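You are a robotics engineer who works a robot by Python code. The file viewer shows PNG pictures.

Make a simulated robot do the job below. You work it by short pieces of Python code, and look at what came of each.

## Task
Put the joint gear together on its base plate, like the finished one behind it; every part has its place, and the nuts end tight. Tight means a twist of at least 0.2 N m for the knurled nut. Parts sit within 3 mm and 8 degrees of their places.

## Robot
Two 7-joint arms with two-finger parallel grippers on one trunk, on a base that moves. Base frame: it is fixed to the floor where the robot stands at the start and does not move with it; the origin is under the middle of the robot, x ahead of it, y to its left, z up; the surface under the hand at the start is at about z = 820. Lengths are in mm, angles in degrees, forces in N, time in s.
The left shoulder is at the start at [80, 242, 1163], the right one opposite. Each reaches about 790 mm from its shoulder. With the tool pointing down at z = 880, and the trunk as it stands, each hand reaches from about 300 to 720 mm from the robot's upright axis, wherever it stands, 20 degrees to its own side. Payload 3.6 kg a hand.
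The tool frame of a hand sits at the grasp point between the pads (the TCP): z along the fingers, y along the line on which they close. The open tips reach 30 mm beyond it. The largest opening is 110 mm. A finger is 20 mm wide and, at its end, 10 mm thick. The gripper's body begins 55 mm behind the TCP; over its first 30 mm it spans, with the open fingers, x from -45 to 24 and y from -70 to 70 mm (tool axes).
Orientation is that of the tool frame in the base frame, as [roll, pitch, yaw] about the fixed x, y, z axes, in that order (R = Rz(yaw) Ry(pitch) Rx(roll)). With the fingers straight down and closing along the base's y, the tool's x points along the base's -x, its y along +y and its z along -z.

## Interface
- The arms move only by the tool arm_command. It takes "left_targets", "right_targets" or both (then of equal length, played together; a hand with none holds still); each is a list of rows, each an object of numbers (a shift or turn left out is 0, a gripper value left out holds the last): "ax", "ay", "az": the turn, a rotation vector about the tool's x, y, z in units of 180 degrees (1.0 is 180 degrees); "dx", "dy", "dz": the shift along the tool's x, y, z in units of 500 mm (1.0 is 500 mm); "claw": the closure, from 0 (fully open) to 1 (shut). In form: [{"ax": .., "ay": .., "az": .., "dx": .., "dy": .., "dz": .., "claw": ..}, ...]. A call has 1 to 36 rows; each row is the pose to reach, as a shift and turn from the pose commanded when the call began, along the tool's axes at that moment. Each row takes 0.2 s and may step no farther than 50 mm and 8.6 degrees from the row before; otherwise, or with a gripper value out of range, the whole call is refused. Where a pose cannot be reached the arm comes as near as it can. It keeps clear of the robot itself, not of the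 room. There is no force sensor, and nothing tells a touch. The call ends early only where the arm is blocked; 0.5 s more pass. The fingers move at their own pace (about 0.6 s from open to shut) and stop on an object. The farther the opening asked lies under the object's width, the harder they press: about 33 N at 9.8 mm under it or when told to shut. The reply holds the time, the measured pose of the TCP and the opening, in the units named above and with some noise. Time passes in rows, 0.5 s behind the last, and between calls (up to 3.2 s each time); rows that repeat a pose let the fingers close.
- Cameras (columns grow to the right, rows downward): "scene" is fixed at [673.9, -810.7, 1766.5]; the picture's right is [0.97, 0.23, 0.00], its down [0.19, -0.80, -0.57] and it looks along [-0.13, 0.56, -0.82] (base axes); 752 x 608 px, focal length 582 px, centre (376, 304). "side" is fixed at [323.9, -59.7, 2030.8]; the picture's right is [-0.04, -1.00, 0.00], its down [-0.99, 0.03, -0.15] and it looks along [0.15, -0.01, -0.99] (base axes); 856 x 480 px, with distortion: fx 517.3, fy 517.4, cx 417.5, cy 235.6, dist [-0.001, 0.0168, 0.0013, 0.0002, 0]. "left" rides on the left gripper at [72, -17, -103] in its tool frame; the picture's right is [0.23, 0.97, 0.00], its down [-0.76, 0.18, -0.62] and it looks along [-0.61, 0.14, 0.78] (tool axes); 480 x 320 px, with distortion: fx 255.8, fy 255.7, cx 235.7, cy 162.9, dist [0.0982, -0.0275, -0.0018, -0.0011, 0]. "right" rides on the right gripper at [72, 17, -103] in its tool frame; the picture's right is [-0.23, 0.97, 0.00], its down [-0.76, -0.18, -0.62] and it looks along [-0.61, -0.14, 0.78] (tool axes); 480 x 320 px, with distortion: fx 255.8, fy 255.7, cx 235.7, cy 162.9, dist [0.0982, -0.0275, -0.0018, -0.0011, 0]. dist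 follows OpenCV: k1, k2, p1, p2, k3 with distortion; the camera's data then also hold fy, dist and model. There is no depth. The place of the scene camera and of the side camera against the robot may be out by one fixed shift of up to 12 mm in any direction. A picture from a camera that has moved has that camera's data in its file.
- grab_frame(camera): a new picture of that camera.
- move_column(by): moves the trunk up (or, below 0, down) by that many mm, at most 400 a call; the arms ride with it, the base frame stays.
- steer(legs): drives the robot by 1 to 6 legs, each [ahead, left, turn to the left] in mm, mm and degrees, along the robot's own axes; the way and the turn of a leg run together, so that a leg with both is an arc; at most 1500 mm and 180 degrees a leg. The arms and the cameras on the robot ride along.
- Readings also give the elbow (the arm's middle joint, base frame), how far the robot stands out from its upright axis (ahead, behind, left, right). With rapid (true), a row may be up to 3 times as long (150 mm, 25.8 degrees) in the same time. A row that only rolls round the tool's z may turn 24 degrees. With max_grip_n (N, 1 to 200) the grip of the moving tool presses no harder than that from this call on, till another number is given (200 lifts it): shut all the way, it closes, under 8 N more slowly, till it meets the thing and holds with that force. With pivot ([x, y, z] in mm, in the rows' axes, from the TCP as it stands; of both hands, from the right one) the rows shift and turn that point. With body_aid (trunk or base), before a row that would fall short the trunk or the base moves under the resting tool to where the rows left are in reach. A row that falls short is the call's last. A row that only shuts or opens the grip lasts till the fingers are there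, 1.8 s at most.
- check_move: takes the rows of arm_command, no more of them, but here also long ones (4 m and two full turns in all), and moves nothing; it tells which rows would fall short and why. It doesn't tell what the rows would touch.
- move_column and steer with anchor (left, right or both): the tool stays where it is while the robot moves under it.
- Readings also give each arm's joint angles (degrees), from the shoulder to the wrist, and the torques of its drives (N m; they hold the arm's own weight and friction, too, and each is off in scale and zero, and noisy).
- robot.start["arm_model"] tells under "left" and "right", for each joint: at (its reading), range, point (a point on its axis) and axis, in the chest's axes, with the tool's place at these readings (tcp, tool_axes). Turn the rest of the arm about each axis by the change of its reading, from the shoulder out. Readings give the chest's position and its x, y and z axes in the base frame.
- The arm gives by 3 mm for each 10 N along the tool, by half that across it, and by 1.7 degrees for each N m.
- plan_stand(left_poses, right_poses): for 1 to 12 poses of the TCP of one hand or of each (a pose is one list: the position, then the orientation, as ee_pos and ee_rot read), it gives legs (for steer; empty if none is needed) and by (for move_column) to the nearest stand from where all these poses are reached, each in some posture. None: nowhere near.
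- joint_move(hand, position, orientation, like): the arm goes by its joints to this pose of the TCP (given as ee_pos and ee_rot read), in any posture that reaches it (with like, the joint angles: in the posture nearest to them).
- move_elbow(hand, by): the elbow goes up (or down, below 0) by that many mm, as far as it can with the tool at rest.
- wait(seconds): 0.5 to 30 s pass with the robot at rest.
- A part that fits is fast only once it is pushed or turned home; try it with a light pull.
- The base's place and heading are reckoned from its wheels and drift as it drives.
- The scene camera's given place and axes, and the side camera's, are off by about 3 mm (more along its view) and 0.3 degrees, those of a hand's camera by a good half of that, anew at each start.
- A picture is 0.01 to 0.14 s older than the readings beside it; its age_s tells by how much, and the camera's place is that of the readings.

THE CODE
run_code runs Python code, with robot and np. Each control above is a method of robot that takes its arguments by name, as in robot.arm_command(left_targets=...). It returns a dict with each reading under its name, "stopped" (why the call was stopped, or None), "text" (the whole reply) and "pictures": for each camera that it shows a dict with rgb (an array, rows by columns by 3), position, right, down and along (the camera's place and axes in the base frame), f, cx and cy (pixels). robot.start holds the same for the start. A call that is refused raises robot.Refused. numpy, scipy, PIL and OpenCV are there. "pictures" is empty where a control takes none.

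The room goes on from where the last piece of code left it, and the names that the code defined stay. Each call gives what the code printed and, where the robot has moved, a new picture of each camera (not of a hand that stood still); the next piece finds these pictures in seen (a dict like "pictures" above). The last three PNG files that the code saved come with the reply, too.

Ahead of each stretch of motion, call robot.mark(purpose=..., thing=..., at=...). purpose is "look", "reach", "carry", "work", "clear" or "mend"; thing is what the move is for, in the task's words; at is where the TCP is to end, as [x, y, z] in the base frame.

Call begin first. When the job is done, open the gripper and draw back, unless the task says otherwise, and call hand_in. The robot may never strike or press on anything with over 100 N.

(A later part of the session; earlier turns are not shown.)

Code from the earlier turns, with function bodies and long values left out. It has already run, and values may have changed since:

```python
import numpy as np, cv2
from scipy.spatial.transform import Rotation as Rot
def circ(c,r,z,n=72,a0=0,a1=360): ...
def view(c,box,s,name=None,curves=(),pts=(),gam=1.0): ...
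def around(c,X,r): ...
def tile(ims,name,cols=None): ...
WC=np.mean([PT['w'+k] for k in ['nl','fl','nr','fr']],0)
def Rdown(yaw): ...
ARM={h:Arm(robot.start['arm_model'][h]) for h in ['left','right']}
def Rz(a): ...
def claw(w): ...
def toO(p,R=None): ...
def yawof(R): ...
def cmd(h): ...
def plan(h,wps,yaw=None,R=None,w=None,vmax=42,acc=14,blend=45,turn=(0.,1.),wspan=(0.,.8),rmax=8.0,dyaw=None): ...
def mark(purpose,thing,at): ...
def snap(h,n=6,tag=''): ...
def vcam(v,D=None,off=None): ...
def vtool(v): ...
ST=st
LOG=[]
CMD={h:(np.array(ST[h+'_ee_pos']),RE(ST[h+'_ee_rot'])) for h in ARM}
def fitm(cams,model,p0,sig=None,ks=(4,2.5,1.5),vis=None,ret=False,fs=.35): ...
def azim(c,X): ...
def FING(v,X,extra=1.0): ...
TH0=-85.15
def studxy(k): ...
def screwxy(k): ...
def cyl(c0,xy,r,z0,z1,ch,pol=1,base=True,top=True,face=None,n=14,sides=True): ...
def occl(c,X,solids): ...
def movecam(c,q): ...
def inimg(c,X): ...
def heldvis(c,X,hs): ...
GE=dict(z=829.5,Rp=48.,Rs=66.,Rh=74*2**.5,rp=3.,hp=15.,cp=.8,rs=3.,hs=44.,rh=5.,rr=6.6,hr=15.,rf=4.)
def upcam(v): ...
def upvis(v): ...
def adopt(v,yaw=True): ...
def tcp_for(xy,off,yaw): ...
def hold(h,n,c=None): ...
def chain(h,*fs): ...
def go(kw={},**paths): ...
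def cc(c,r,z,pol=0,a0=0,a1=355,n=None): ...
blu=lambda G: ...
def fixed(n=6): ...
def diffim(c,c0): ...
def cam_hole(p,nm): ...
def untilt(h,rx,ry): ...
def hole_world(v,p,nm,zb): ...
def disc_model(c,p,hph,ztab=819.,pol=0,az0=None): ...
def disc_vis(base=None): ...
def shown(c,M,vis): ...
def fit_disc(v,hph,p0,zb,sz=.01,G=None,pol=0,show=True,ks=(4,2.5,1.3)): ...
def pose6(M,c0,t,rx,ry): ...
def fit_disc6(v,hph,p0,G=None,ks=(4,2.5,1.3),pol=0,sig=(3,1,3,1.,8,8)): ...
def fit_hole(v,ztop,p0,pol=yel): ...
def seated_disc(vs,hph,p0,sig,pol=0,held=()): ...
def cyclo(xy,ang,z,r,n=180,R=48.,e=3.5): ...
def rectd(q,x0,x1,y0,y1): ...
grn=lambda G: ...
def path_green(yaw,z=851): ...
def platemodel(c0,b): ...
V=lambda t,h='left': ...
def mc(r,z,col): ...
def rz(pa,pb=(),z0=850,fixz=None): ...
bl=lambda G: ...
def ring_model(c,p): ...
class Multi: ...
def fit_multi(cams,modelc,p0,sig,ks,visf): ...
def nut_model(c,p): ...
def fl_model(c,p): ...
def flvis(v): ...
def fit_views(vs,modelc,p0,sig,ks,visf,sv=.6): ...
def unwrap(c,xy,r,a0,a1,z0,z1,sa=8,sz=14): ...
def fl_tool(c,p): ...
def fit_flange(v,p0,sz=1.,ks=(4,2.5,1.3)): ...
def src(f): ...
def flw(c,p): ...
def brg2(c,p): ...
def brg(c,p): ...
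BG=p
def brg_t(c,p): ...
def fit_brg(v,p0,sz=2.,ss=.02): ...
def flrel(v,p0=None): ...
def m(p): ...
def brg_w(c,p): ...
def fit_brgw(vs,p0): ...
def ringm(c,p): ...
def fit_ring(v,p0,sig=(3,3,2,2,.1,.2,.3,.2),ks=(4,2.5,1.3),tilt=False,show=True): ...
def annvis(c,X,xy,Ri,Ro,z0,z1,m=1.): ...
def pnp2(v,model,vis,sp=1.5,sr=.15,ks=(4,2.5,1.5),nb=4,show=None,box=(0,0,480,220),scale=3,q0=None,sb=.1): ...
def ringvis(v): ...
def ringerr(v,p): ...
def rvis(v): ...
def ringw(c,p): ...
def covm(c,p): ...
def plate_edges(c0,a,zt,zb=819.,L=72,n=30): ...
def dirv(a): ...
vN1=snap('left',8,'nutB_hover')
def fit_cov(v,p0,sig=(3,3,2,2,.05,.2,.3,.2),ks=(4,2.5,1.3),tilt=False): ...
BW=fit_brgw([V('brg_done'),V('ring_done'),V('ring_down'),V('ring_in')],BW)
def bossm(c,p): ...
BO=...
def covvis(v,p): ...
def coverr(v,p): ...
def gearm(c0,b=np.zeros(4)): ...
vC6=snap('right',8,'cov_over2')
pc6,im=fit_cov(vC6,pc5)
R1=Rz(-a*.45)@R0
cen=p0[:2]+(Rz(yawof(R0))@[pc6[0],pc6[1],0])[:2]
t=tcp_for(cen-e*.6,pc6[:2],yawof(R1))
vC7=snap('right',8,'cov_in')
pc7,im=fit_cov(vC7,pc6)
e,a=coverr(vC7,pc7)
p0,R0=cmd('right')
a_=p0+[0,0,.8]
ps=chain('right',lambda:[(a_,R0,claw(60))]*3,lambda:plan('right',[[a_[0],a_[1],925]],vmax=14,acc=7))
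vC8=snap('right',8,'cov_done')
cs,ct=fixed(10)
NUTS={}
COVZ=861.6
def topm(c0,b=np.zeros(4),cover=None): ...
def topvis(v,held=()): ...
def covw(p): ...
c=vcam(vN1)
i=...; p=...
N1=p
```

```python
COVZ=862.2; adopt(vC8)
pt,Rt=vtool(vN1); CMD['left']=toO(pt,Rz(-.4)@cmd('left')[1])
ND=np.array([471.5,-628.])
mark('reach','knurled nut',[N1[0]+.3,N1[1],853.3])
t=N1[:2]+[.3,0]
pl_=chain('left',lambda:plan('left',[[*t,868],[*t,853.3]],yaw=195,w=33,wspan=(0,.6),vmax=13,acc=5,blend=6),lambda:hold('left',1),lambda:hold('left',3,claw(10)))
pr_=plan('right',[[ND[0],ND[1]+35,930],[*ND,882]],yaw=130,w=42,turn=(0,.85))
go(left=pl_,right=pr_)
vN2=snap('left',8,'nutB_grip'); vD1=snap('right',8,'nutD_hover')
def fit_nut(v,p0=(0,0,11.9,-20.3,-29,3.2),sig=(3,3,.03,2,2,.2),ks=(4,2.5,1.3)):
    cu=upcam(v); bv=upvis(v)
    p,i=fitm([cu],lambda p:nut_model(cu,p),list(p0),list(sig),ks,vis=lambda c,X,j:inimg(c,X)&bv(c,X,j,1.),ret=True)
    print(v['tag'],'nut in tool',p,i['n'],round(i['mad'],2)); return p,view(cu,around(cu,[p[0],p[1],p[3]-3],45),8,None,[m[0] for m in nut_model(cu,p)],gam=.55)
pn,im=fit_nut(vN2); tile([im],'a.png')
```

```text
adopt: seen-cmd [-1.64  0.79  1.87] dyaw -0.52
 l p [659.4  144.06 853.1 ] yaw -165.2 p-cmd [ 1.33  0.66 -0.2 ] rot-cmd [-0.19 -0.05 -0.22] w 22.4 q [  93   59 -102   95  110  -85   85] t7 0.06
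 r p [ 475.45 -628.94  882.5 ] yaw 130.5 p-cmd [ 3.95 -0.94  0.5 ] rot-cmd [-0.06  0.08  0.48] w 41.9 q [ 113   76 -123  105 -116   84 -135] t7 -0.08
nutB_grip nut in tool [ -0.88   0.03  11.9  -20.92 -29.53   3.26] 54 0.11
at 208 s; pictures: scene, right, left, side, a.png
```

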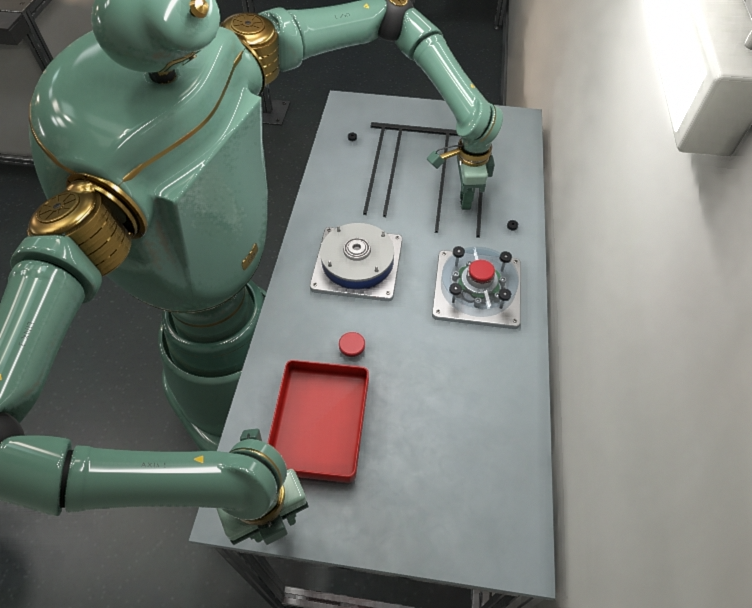

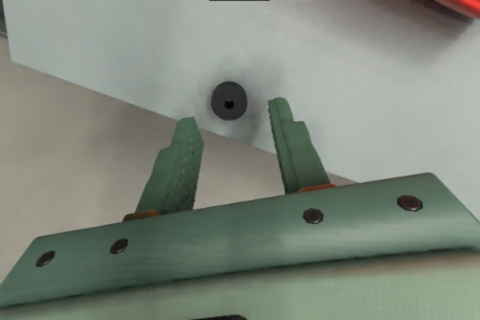

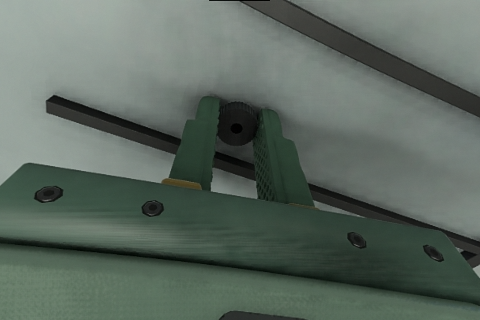

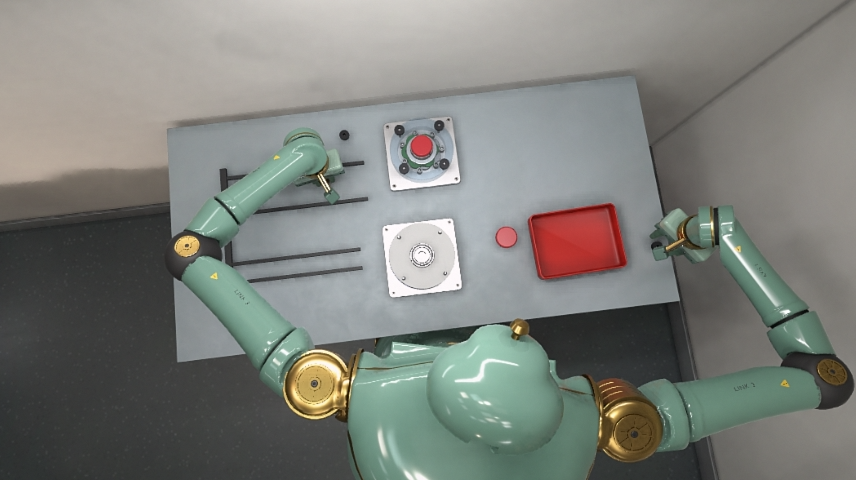

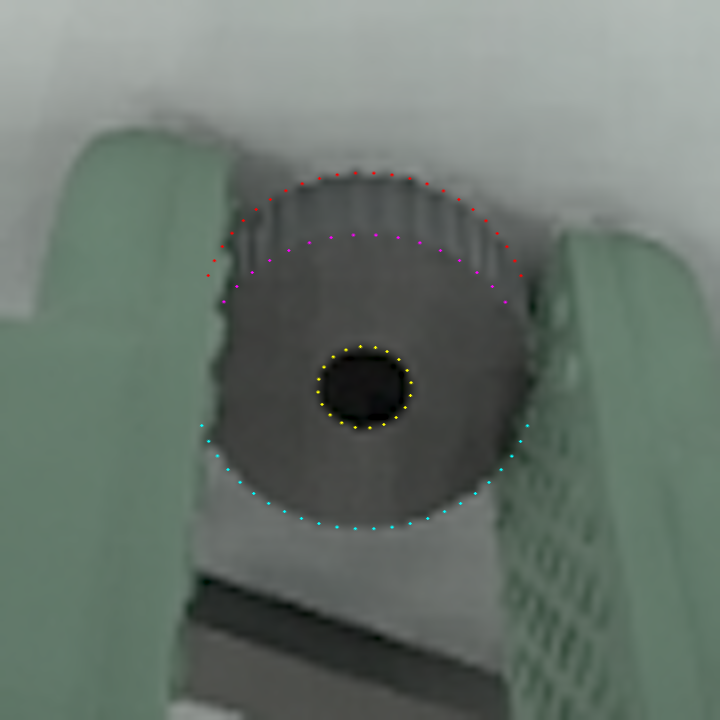

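```python
vs=[V('brg_hover'),V('brg_grip')]; cams=[]
sc=1.012; B0=np.array([764.5,178.,835.5])
for v in vs:
    c0=vcam(v); f=lambda p:brg(c0,[p[0],p[1],p[2],BG[3]*sc,BG[4]*sc,BG[5]*sc,BG[6]*sc,p[2]-16.6])[:2]
    p,i=fitm([c0],f,[764.5,177.8,834.5],[3,3,3],(4,2.5,1.3),vis=lambda c,X,j:inimg(c,X)&FING(v,X,1.5),ret=True); print(p,i['mad'],vtool(v)[0]+B0-p)
    cams.append(movecam(c0,np.r_[B0-p,0,0,0]))
def nutm(c,p):
    x,y,Ro,zt,zb,rh=p; az=azim(c,[x,y]); xy=(x,y)
    return [cc(xy,Ro,zb,1,az-75,az+75,30),cc(xy,Ro,zt,1,az+100,az+260,30),cc(xy,rh,zt,1,0,345,24)]
own=np.repeat([0,1],3)
p,i=fitm(cams,lambda p:sum([nutm(c,p) for c in cams],[]),[768.4,97.5,11.8,832.5,824,3.2],[3,3,1,4,4,.5],(5,3,1.5,1.3),vis=lambda c,X,j:np.full(len(X),cams[own[j]] is c),ret=True); print('nutC',p,i['n'],i['mad']); NC=p
tile([view(c,around(c,[*p[:2],828],36),10,None,[m_[0] for m_ in nutm(c,p)],gam=.55) for c in cams],'a.png')
for z in (830,832,834,836):
    out=[]
    for c in cams:
        q=c.onz(c.proj([p[0],p[1],p[3]]),z); s=(c.p[2]-z)/(c.p[2]-p[3])
        r,i=fitm([c],lambda r:nutm(c,r),[q[0],q[1],p[2]*s,z,z-(p[3]-p[4])*s,p[5]*s],[2,2,1,.001,2,.5],(2,1.3),ret=True); out.append(r)
    print(z,out[0],out[1])
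print(vtool(vN2)[0])
```

```text
[764.75 177.98 833.83] 0.06417739646650715 [763.45 179.55 886.24]
[764.89 178.52 833.79] 0.0772707966192458 [763.94 177.98 856.95]
nutC [768.41  96.05  11.74 832.78 823.59   3.29] 168 0.21904964797867726
830 [769.58  94.79  11.97 830.   820.71   3.32] [770.13  94.91  12.03 830.   820.65   3.37]
832 [768.64  95.57  11.82 832.   822.83   3.28] [768.97  95.84  11.85 832.   822.79   3.32]
834 [767.7   96.36  11.67 834.   824.94   3.23] [767.8   96.78  11.66 834.   824.94   3.27]
836 [766.76  97.14  11.52 836.   827.06   3.19] [766.64  97.71  11.48 836.   827.08   3.21]
[659.59 144.18 852.82]
at 208 s; pictures: a.png
```

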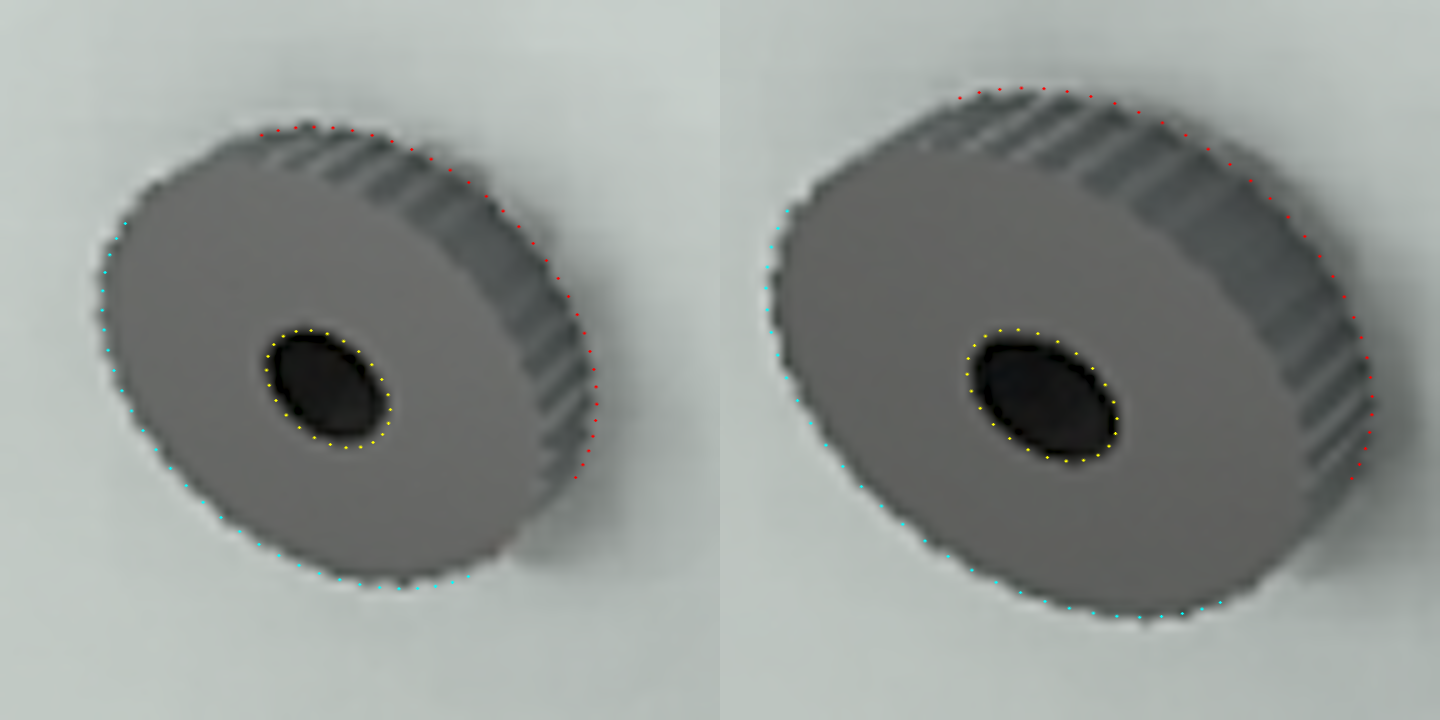

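```python
def nut_in_tool(v,zt):
    p,im=fit_nut(v,(0,0,11.75,zt,zt-8.9,3.25),(3,3,.3,.001,1,.2)); return p,im
pn,im=nut_in_tool(vN2,-19.8)
K=1; yn=218.; tn=tcp_for(studxy(K),[pn[0],0],yn); p0,R0=cmd('left')
mark('carry','knurled nut',[*tn,909])
ps=plan('left',[[p0[0]-4,p0[1]-5,922],[tn[0]+16,tn[1]+19,930],[*tn,925],[*tn,915.5]],yaw=yn,turn=(.1,.85),vmax=36,acc=11,blend=35)
go(left=ps)
HN=[(0,0,12,19,35)]
vL=snap('left',8,'nutB_over'); c=pnp2(vL,topm,topvis(vL,HN),sp=2,sr=.2,show='a.png')
print('seen-cmd',vL['tool'][0]-cmd('left')[0]); pn,im=nut_in_tool(vL,-19.8)
def nuterr(v,pn,k,zb=-34.1):
    pt,Rt=v['tool']; b=pt+Rt@np.diag([1.,-1,-1])@[pn[0],0,zb]; print('nut bottom - stud tip',(b-[*studxy(k),875.7]).round(2)); return b[:2]-studxy(k)
e=nuterr(vL,pn,K); print(ST['text'].split('\n')[13:15])
```

```text
nutB_grip nut in tool [ -0.29   0.18  11.68 -19.8  -28.74   3.25] 55 0.1
 l p [510.54 -28.77 911.9 ] yaw -142.0 p-cmd [ 2.46  0.47 -3.6 ] rot-cmd [-0.26  0.17 -0.02] w 22.4 q [ 104   44 -108  129  110  -91  158] t7 0.0
pnp nutB_over dcam [-0.3   1.12  0.15 -0.07 -0.1   0.09] b [0.   0.   0.03 0.  ] n 41 mad 0.09 sd [0.51 0.41 0.92 0.18 0.18 0.19] TCP [509.32 -27.15 911.88] yaw -141.79 tilt [-0.05 -0.31]
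a.png origin 0 0 scale 3
seen-cmd [ 1.25  2.09 -3.62]
nutB_over nut in tool [ -0.29   0.2   11.66 -19.8  -28.55   3.15] 55 0.14
nut bottom - stud tip [1.22 1.9  2.08]
["left joints allow a turn about the tool's z of: [360.0, -20.0]", 'trunk travel left (down, up): [-280.0, 483.0]']
at 211 s; pictures: scene, left, side, a.png
```

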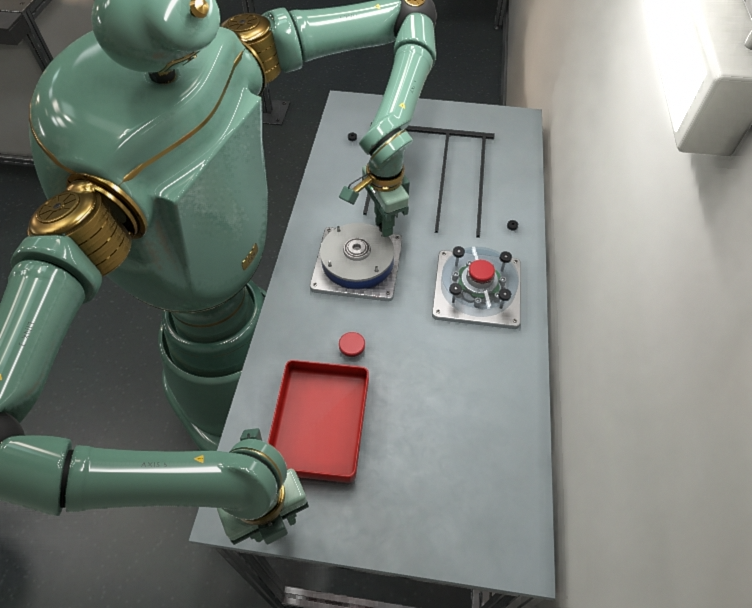

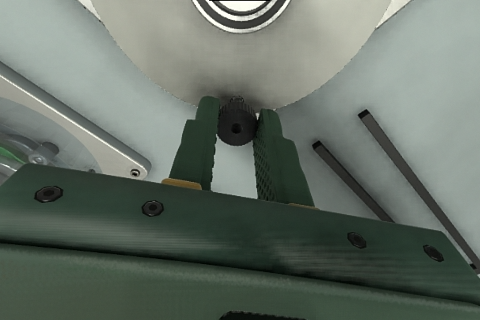

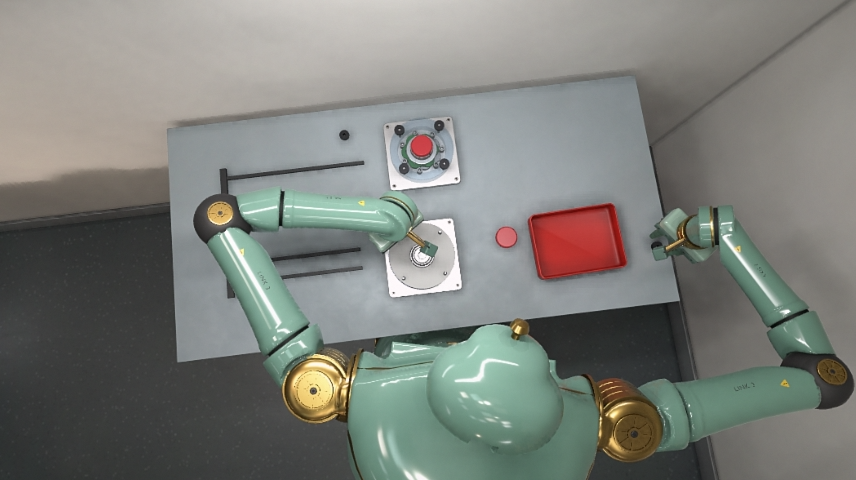

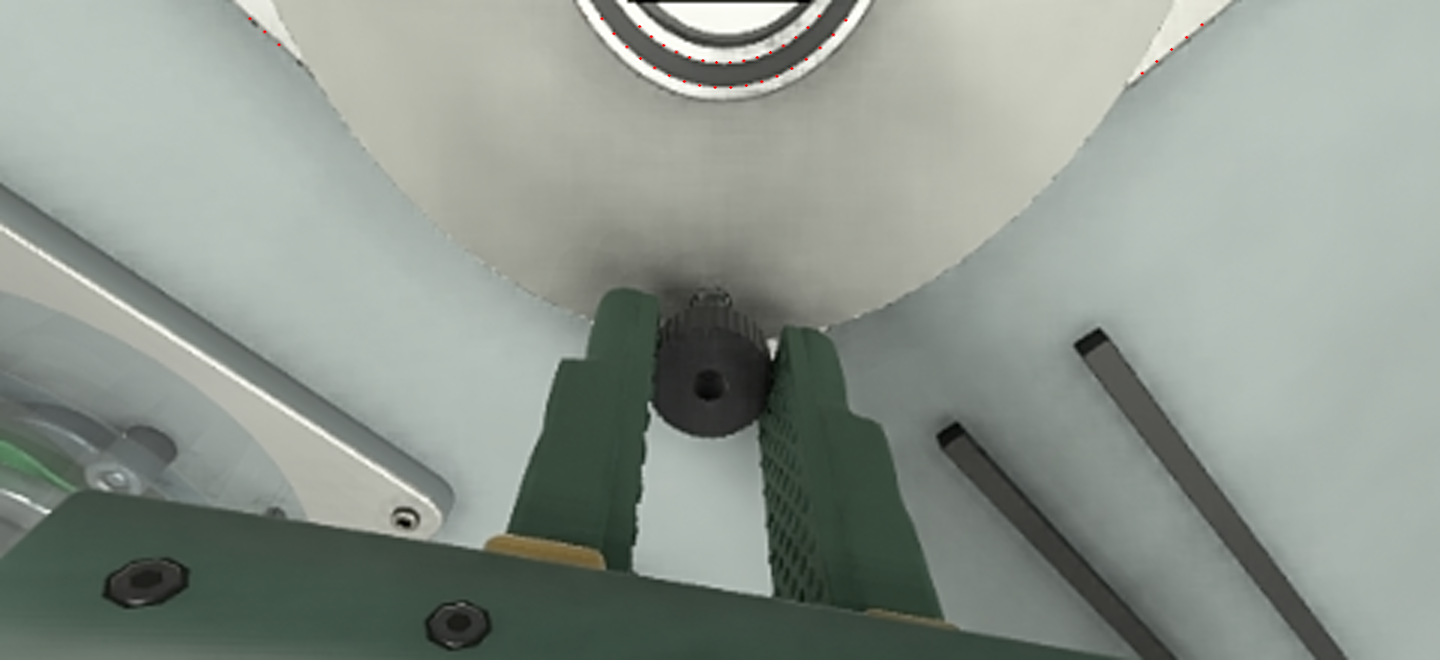

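```python
c=vC8['cam']
def rimm(p): return [cc(p[:2],p[3],p[2],0,0,358,180)]
p,i=fitm([c],rimm,[*WC[:2],862.2,75.1],[.5,.5,1.,.1],(3,2,1.3),vis=lambda c,X,j:inimg(c,X)&FING(vC8,X,1.5),ret=True); print('rim',p,p[:2]-WC[:2],i['n'],i['mad']); RIM=p.copy()
def topm(c0,b=np.zeros(4)):
    M=plate_edges(c0,83.42+b[0],829.6,n=70)
    for k in range(4): M+=[cc(screwxy(k),GE['rh']+b[1],830,1,0,345,24)]
    xy=BW[:2]; M+=[cc(xy,BG[3]*BW[3]+b[2],BW[2],-1,0,355,60),cc(xy,BG[4]*BW[3]-b[2],BW[2],1,0,355,60)]+bossm(c0,BO)
    for k in range(4):
        if k not in NUTS: M+=cyl(c0,studxy(k),GE['rs']+b[3],COVZ+3,875.7,.95,1,base=False,top=False,n=12)
    return M+rimm(RIM)
def topvis(v,held=()):
    pt,Rt=vtool(v); hs=[((pt+Rt@[hx,hy,0])[:2],r,pt[2]-zb,pt[2]-zt) for hx,hy,r,zt,zb in held]
    sol=[(BW[:2],26.3,860,871.2)]+[(studxy(k),12,COVZ,z) for k,z in NUTS.items()]+[(studxy(k),3,COVZ,875.7) for k in range(4)]
    return lambda c,X,c0,Xr:(annvis(c,X,WC[:2],-5,75.2,830,861,1.)|(X[:,2]>861))&occl(c,X,sol)&heldvis(c0,Xr,hs)
c=pnp2(vL,topm,topvis(vL,HN),sp=2,sr=.2,show='a.png'); e=nuterr(vL,pn,K)
pt,Rt=vL['tool']; nb=pt+Rt@np.diag([1.,-1,-1])@[pn[0],0,-34.1]
view(c,around(c,[*studxy(K),872],30),14,'b.png',[circ(studxy(K),2.87,COVZ,24),circ(studxy(K),4.2,COVZ,24),circ(studxy(K),2.87,874.75,24),circ(nb,3.2,nb[2],24)],gam=.5)
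```

```text
rim [465.95 -79.22 862.97  75.1 ] [0.2  0.29] 97 0.22844904093522142
pnp nutB_over dcam [-0.77  1.03  1.54 -0.14 -0.24  0.13] b [0.06 0.   0.01 0.  ] n 98 mad 0.20 sd [0.41 0.39 0.32 0.15 0.15 0.16] TCP [509.07 -27.33 913.32] yaw -141.76 tilt [ 0.1  -0.38]
a.png origin 0 0 scale 3
nut bottom - stud tip [1.05 1.68 3.52]
b.png origin 206 77 scale 14
at 211 s; pictures: a.png, b.png
```

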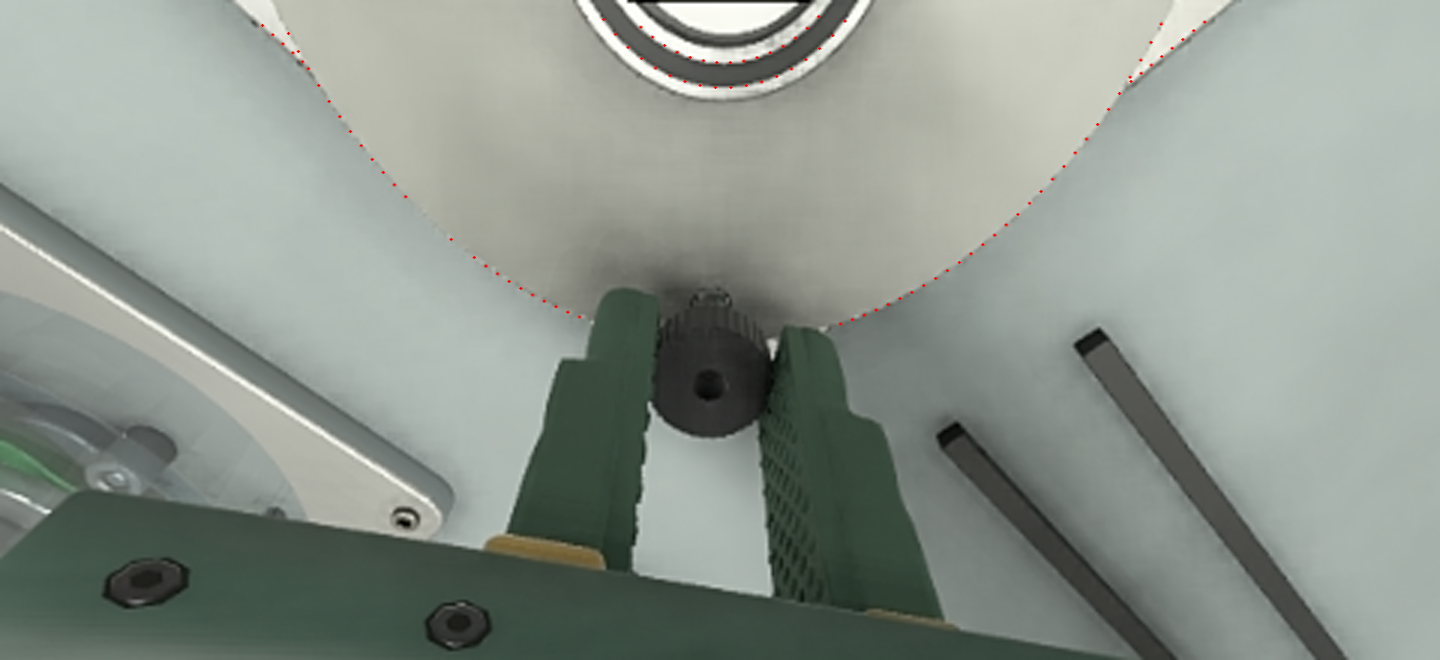

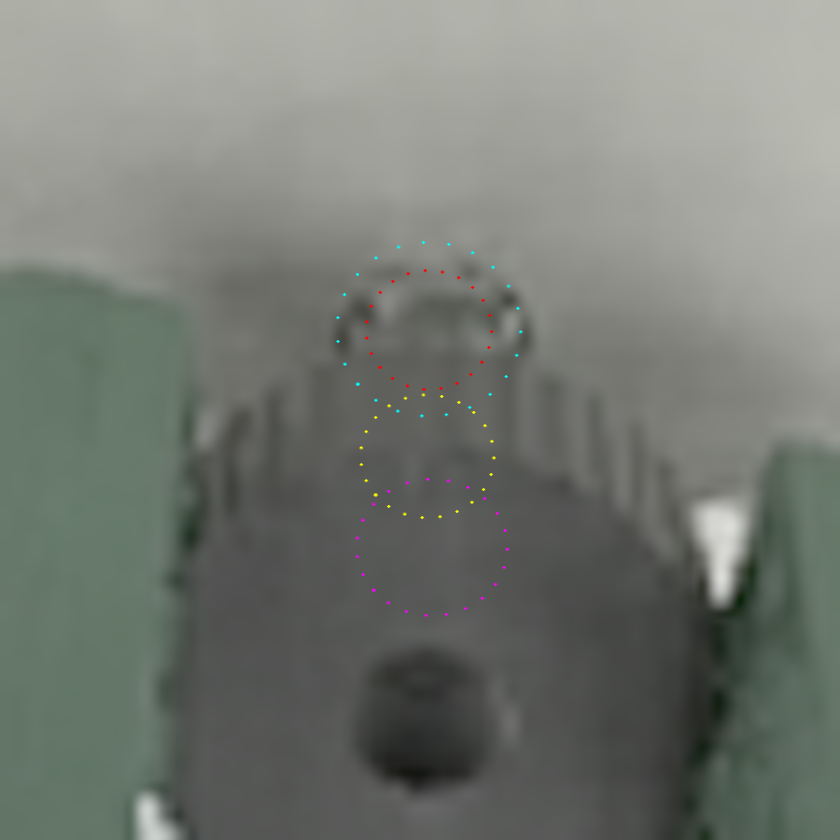

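```python
adopt(vL); untilt('left',-.28,0); p0,R0=cmd('left')
t=p0[:2]-e*.8
go(left=[(np.array([*t,912.]),Rdown(yawof(R0)),None)]*2)
vL=snap('left',8,'nutB_over2'); c=pnp2(vL,topm,topvis(vL,HN),sp=2,sr=.2); print('seen-cmd',vL['tool'][0]-cmd('left')[0]); e=nuterr(vL,pn,K)
```

```text
adopt: seen-cmd [ 1.    1.91 -2.18] dyaw 0.24
 l p [508.84 -29.77 913.5 ] yaw -142.1 p-cmd [ 0.61 -1.1   1.5 ] rot-cmd [ 0.31 -0.39 -0.37] w 22.4 q [ 104   43 -108  129  110  -92  160] t7 0.09
pnp nutB_over2 dcam [ 0.16  0.43 -0.55 -0.19 -0.24  0.12] b [0.06 0.   0.01 0.  ] n 103 mad 0.16 sd [0.38 0.38 0.31 0.15 0.14 0.15] TCP [507.62 -28.42 912.27] yaw -141.86 tilt [0.5  0.13]
seen-cmd [-0.6   0.26  0.27]
nut bottom - stud tip [-0.15  0.9   2.48]
at 212 s; pictures: scene, side
```

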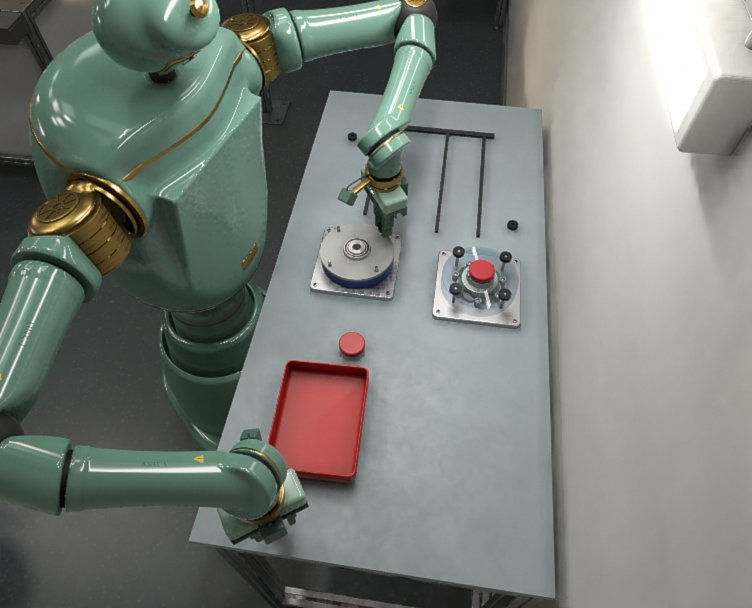

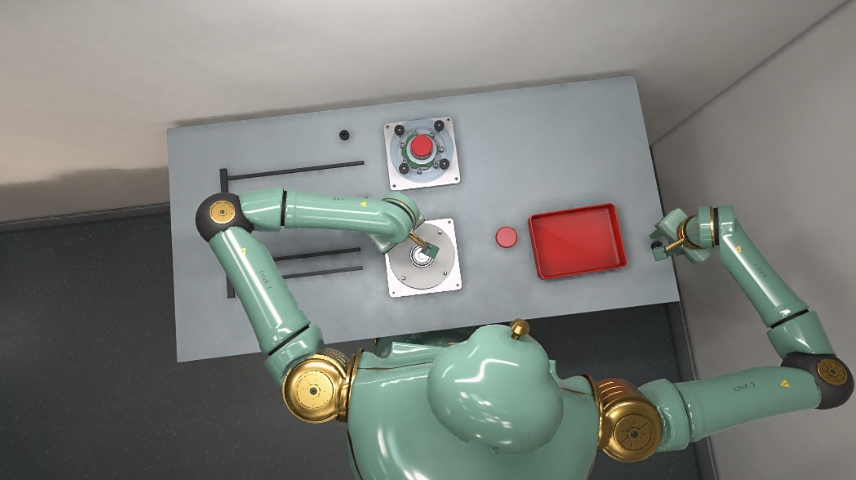

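```python
adopt(vL); p0,R0=cmd('left'); t=p0[:2]-e*.7
go(left=[(np.array([*t,z]),R0,None) for z in (911.6,910.4,909,907.6,906.3)])
vL=snap('left',8,'nutB_on'); c=pnp2(vL,topm,topvis(vL,HN),sp=2,sr=.2); print('seen-cmd',vL['tool'][0]-cmd('left')[0]); pn2,im=nut_in_tool(vL,-19.8); e=nuterr(vL,pn2,K)
view(c,around(c,[*studxy(K),876],34),12,'b.png',[],gam=.5); print(ST['left_joint torques'],LOG[-2]['left_joint torques'])
```

```text
adopt: seen-cmd [-0.6   0.26  0.27] dyaw -0.10
 l p [509.54 -30.47 907.2 ] yaw -142.1 p-cmd [ 1.81 -1.42  0.9 ] rot-cmd [ 0.33 -0.25 -0.26] w 22.4 q [ 104   43 -108  129  109  -91  160] t7 0.04
pnp nutB_on dcam [-1.66 -0.16  0.19 -0.23 -0.29  0.16] b [0.05 0.   0.01 0.  ] n 110 mad 0.15 sd [0.35 0.35 0.29 0.14 0.13 0.15] TCP [506.95 -29.69 907.2 ] yaw -141.82 tilt [0.43 0.18]
seen-cmd [-0.78 -0.65  0.9 ]
nutB_on nut in tool [ -0.27   0.22  11.69 -19.8  -28.81   3.22] 45 0.1
nut bottom - stud tip [-0.88 -0.37 -2.6 ]
b.png origin 202 85 scale 12
[11.01, -1.58, 6.41, 0.82, -0.16, -0.1, 0.04] [11.16, -0.52, 6.49, 1.25, -0.06, -0.01, 0.09]
at 213 s; pictures: scene, left, side, b.png
```

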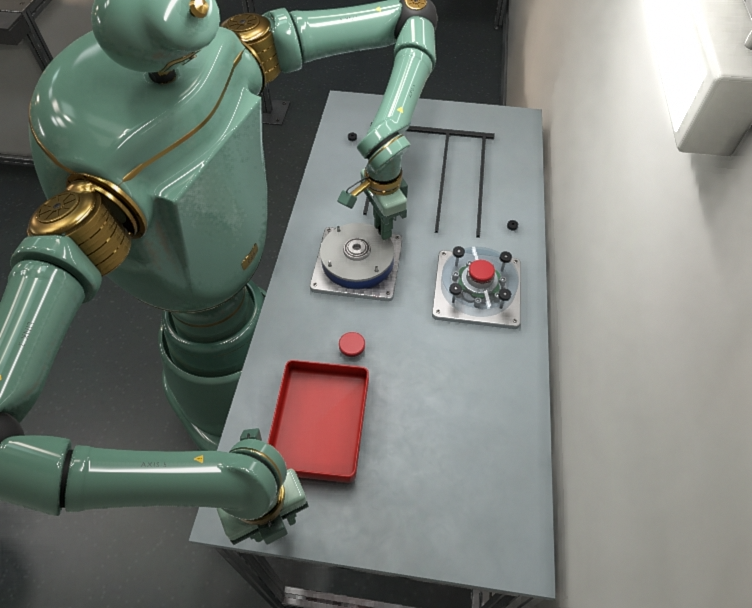

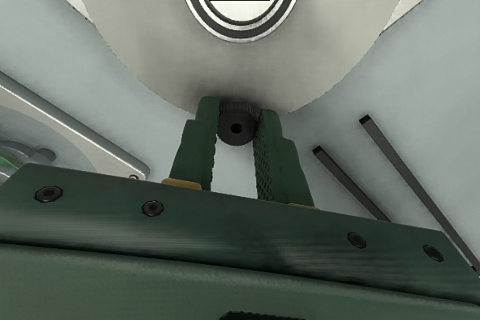

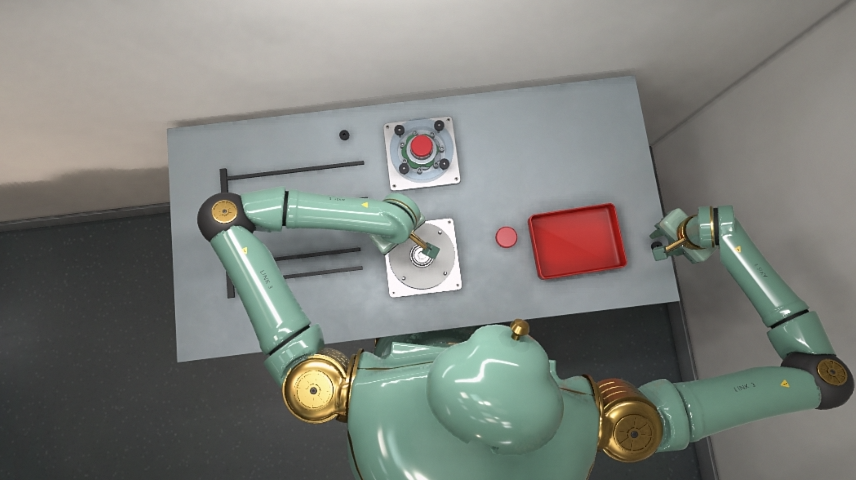

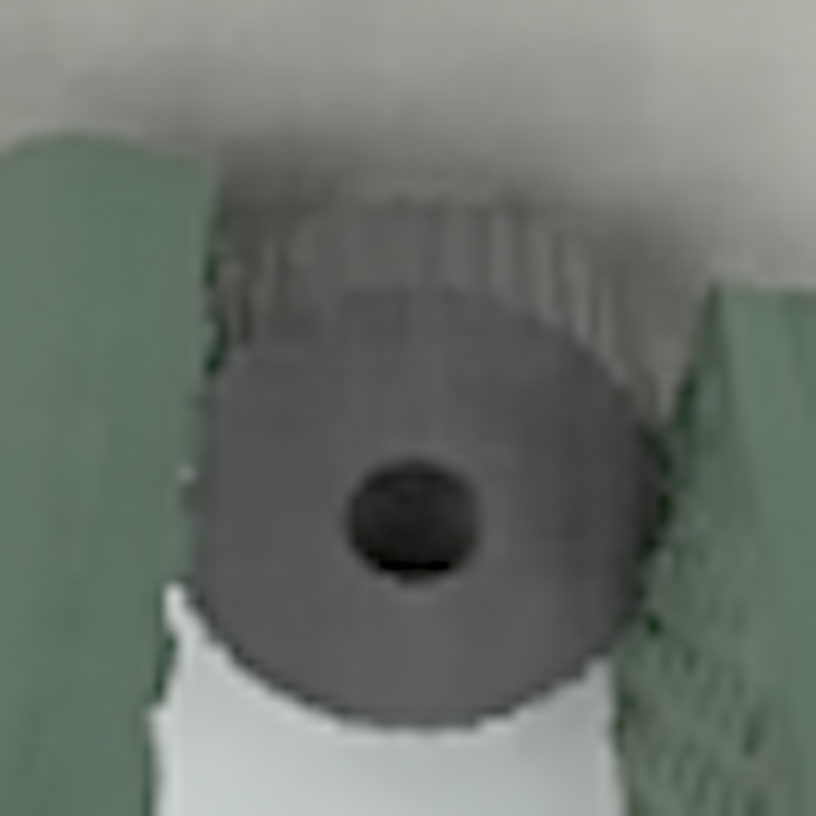

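```python
adopt(vL); p0,R0=cmd('left'); t=p0[:2]-e*.3
go(left=[(np.array([*t,z]),R0,None) for z in (906,904.8,903.6)])
vL=snap('left',8,'nutB_on2'); c=pnp2(vL,topm,topvis(vL,HN),sp=2,sr=.2); print('seen-cmd',vL['tool'][0]-cmd('left')[0]); pn2,im=nut_in_tool(vL,-19.8); e=nuterr(vL,pn2,K)
view(c,around(c,[*studxy(K),876],34),12,'b.png',[],gam=.5); print(ST['left_joint torques'],LOG[-2]['left_joint torques'])
```

```text
adopt: seen-cmd [-0.78 -0.65  0.9 ] dyaw 0.04
 l p [508.14 -29.98 904.6 ] yaw -141.9 p-cmd [ 0.92 -0.39  1.  ] rot-cmd [ 0.4  -0.19 -0.1 ] w 22.4 q [ 103   43 -109  128  109  -91  160] t7 -0.05
pnp nutB_on2 dcam [-0.37  0.61  0.8  -0.17 -0.32  0.1 ] b [ 0.03 -0.    0.01  0.  ] n 111 mad 0.15 sd [0.35 0.33 0.29 0.14 0.14 0.14] TCP [506.85 -29.41 904.47] yaw -141.78 tilt [0.23 0.11]
seen-cmd [-0.37  0.17  0.87]
nutB_on2 nut in tool [ -0.02   0.14  11.95 -19.8  -31.52   3.2 ] 52 0.28
nut bottom - stud tip [-1.3  -0.28 -5.33]
b.png origin 201 88 scale 12
[11.27, -0.7, 7.07, -0.09, -0.83, -0.3, -0.05] [11.01, -1.58, 6.41, 0.82, -0.16, -0.1, 0.04]
at 214 s; pictures: scene, side, b.png
```

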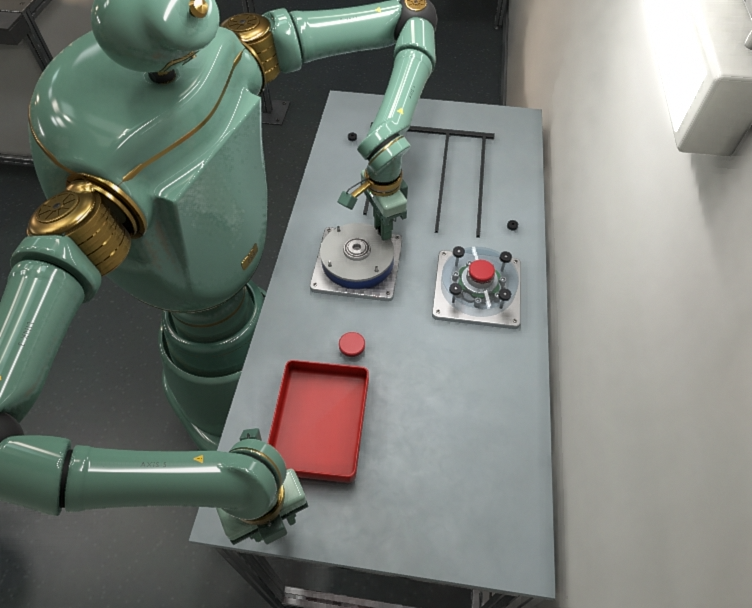

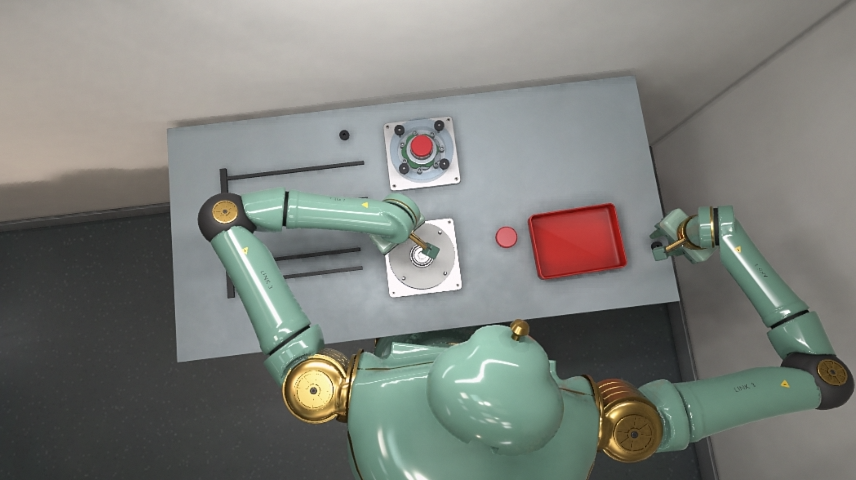

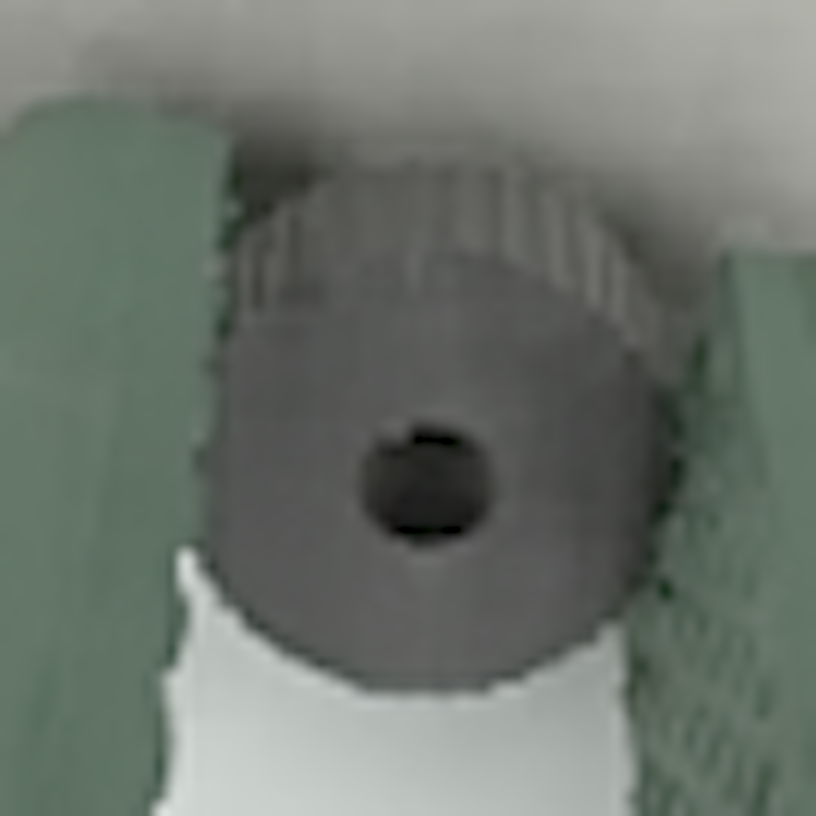

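```python
def jac(h,r=None,zt=25.):
    r=r or ST; q=np.array(r[h+'_joint angles']); p,R,P,A=ARM[h].fk(q,True); C=np.array(r['chest axes']).T
    pc=p+R@[0,0,zt]; return (C@np.cross(A,pc-P).T)/1000,C@A.T
def force(h,r,r0):
    """force of the world on the tool from the change of the drive torques"""
    Jv,Jw=jac(h,r); d=np.array(r[h+'_joint torques'])-np.array(r0[h+'_joint torques'] if isinstance(r0,dict) else r0)
    W=1/np.array([.5,.5,.5,.5,.12,.12,.05]); J=np.vstack([Jv,Jw[2:3]])
    x=np.linalg.lstsq(J.T*W[:,None],-d*W,rcond=None)[0]; return x
for k in (-1,-2,-3): print(k,force('left',LOG[k],LOG[-4]),LOG[k]['left_joint torques'])
Jv,Jw=jac('left'); print(Jv.round(3),Jw.round(2))
i0=[i for i,r in enumerate(LOG) if abs(r['clock']-160)<1.2]; print([(LOG[i]['clock'],force('left',LOG[i],LOG[i0[0]-1]).round(1)) for i in i0])
```

```text
-1 [-3.99  0.97  1.78  0.06] [11.27, -0.7, 7.07, -0.09, -0.83, -0.3, -0.05]
-2 [-0.96  0.4   0.72 -0.02] [11.01, -1.58, 6.41, 0.82, -0.16, -0.1, 0.04]
-3 [-0.41 -0.09 -0.45 -0.08] [11.16, -0.52, 6.49, 1.25, -0.06, -0.01, 0.09]
[[ 0.28  0.12  0.15 -0.34 -0.21 -0.1   0.  ]
 [-0.04  0.26 -0.25 -0.04  0.02 -0.16  0.  ]
 [ 0.3   0.01  0.26  0.03 -0.   -0.    0.  ]] [[-0.15 -0.06 -0.83 -0.12  0.08 -0.74 -0.  ]
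 [-0.99  0.01 -0.56  0.26  0.97  0.45 -0.01]
 [-0.    1.   -0.05 -0.96  0.25  0.5   1.  ]]
[(159.6, array([-0.4,  1.1,  7.9,  0.2]))]
at 214 s; pictures: none, as the robot has not moved
```

```python
p0,R0=cmd('left'); t=p0[:2]+[-.55,.1]; base_t=LOG[-4]['left_joint torques']
go(left=[(np.array([*t,z]),R0,None) for z in (902.6,901.4,900.2,899)])
vL=snap('left',8,'nutB_on3'); c=pnp2(vL,topm,topvis(vL,HN),sp=2,sr=.2); print('seen-cmd',vL['tool'][0]-cmd('left')[0]); pn2,im=nut_in_tool(vL,-21.5); e=nuterr(vL,pn2,K,-35.2)
view(c,around(c,[*studxy(K),876],34),12,'b.png',[],gam=.5); print(ST['left_joint torques'],force('left',ST,base_t))
```

```text
l p [507.84 -29.58 904.2 ] yaw -142.0 p-cmd [ 1.17 -0.09  5.2 ] rot-cmd [ 0.33 -0.25 -0.2 ] w 22.4 q [ 103   43 -109  128  108  -91  160] t7 -0.01
pnp nutB_on3 dcam [ 0.03  1.4   0.52 -0.16 -0.33  0.19] b [0.06 0.   0.01 0.  ] n 110 mad 0.15 sd [0.34 0.33 0.28 0.14 0.13 0.14] TCP [506.36 -29.31 902.67] yaw -141.76 tilt [0.42 0.22]
seen-cmd [-0.31  0.17  3.67]
nutB_on3 nut in tool [ -1.14   0.    11.8  -21.5  -30.64   3.25] 43 0.15
nut bottom - stud tip [-0.79  0.59 -8.22]
b.png origin 200 89 scale 12
[8.31, -1.62, 4.85, 0.46, -0.6, 0.1, -0.01] [-2.66  2.69 10.89  0.03]
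at 215 s; pictures: scene, side, b.png
```

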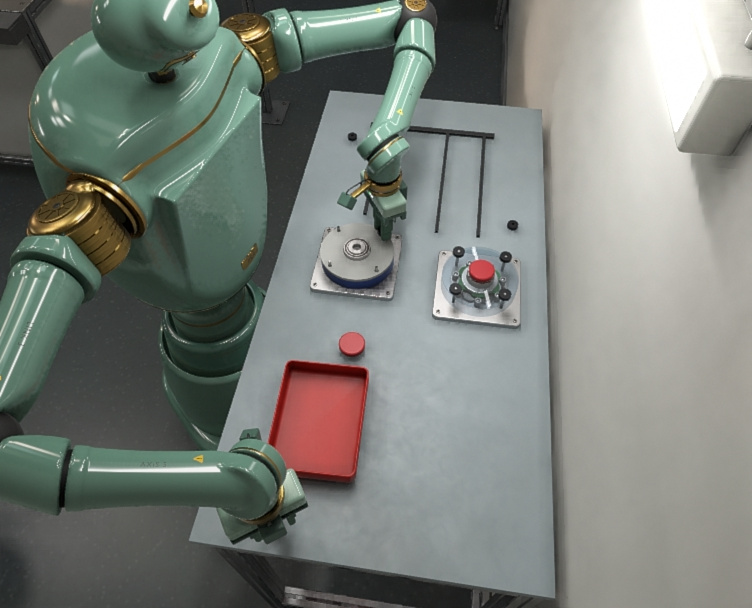

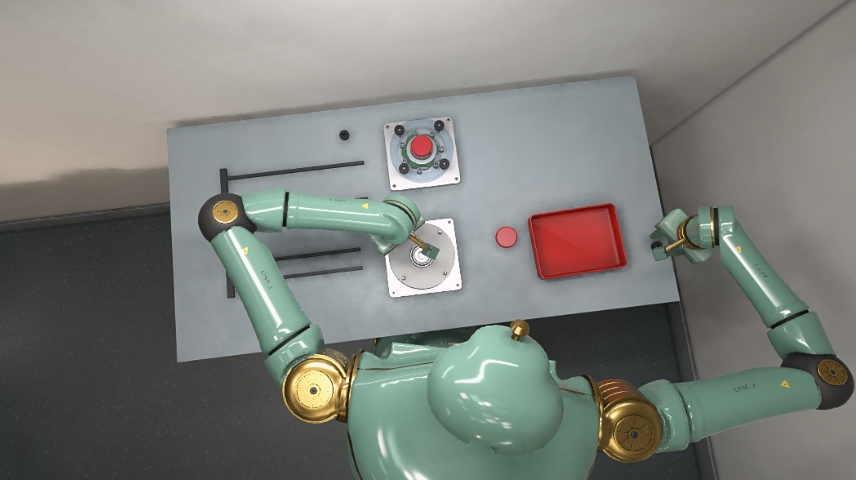

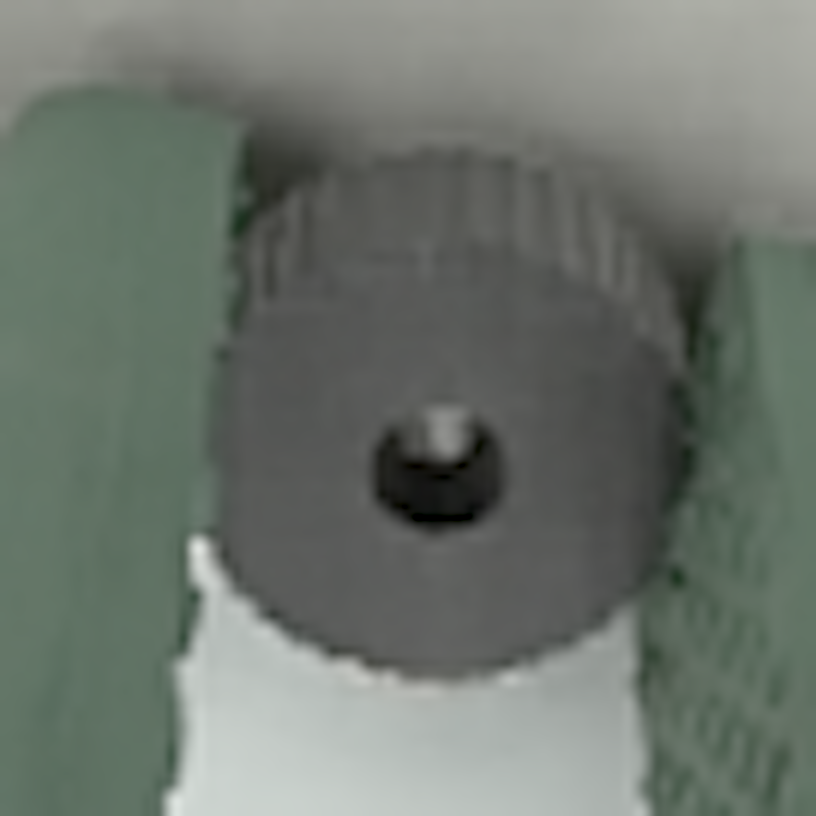

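```python
def rows_from(p0,R0,poses):
    out=[]; prev=np.zeros(3)
    for q in poses:
        p,R=q[0],q[1]; d=R0.T@(np.array(p,float)-p0)/500; a=Rot.from_matrix(R0.T@R).as_rotvec()/np.pi; n=np.linalg.norm(a)
        if n>.2:
            b=a*(1-2/n)
            if np.linalg.norm(b-prev)<np.linalg.norm(a-prev): a=b
        prev=a; row=dict(dx=float(d[0]),dy=float(d[1]),dz=float(d[2]),ax=float(a[0]),ay=float(a[1]),az=float(a[2]))
        if len(q)>2 and q[2] is not None: row['claw']=float(q[2])
        out.append(row)
    return out
def steps(total,mx=23.8,ease=(.5,)):
    n=1
    while True:
        w=np.array(list(ease)+[1.]*n+list(ease[::-1]))
        if w.sum()*mx>=abs(total): break
        n+=1
    return np.cumsum(w)/w.sum()
def roll(h,dyaw,dz=0.,off=(0,0),c=None,shift=(0,0)):
    """turn about the upright through the point off (tool axes, z up) of the hand"""
    p0,R0=cmd(h); y0=yawof(R0); A=p0[:2]+(Rz(y0)@[off[0],off[1],0])[:2]; out=[]
    for f in steps(dyaw):
        out.append((np.array([*tcp_for(A+np.array(shift)*min(1,f*3),off,y0+dyaw*f),p0[2]+dz*f]),Rz(dyaw*f)@R0,c))
    return out
p0,R0=cmd('left'); mark('work','knurled nut',[*studxy(K),897.5])
ps=chain('left',lambda:[(p0+[-.3,.2,1.4],R0,None)],lambda:roll('left',-312,-1.,(-1.2,0)))
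print(len(ps))
try: go(left=ps)
except robot.Refused as ex: print('refused',ex)
```

```text
16
 l p [509.04 -28.87 902.  ] yaw -93.9 p-cmd [1.81 0.87 2.6 ] rot-cmd [ 0.17 -0.41 -0.1 ] w 22.4 q [  75   44  -78  128  113 -119 -144] t7 -0.05
at 219 s; pictures: scene, left, side
```

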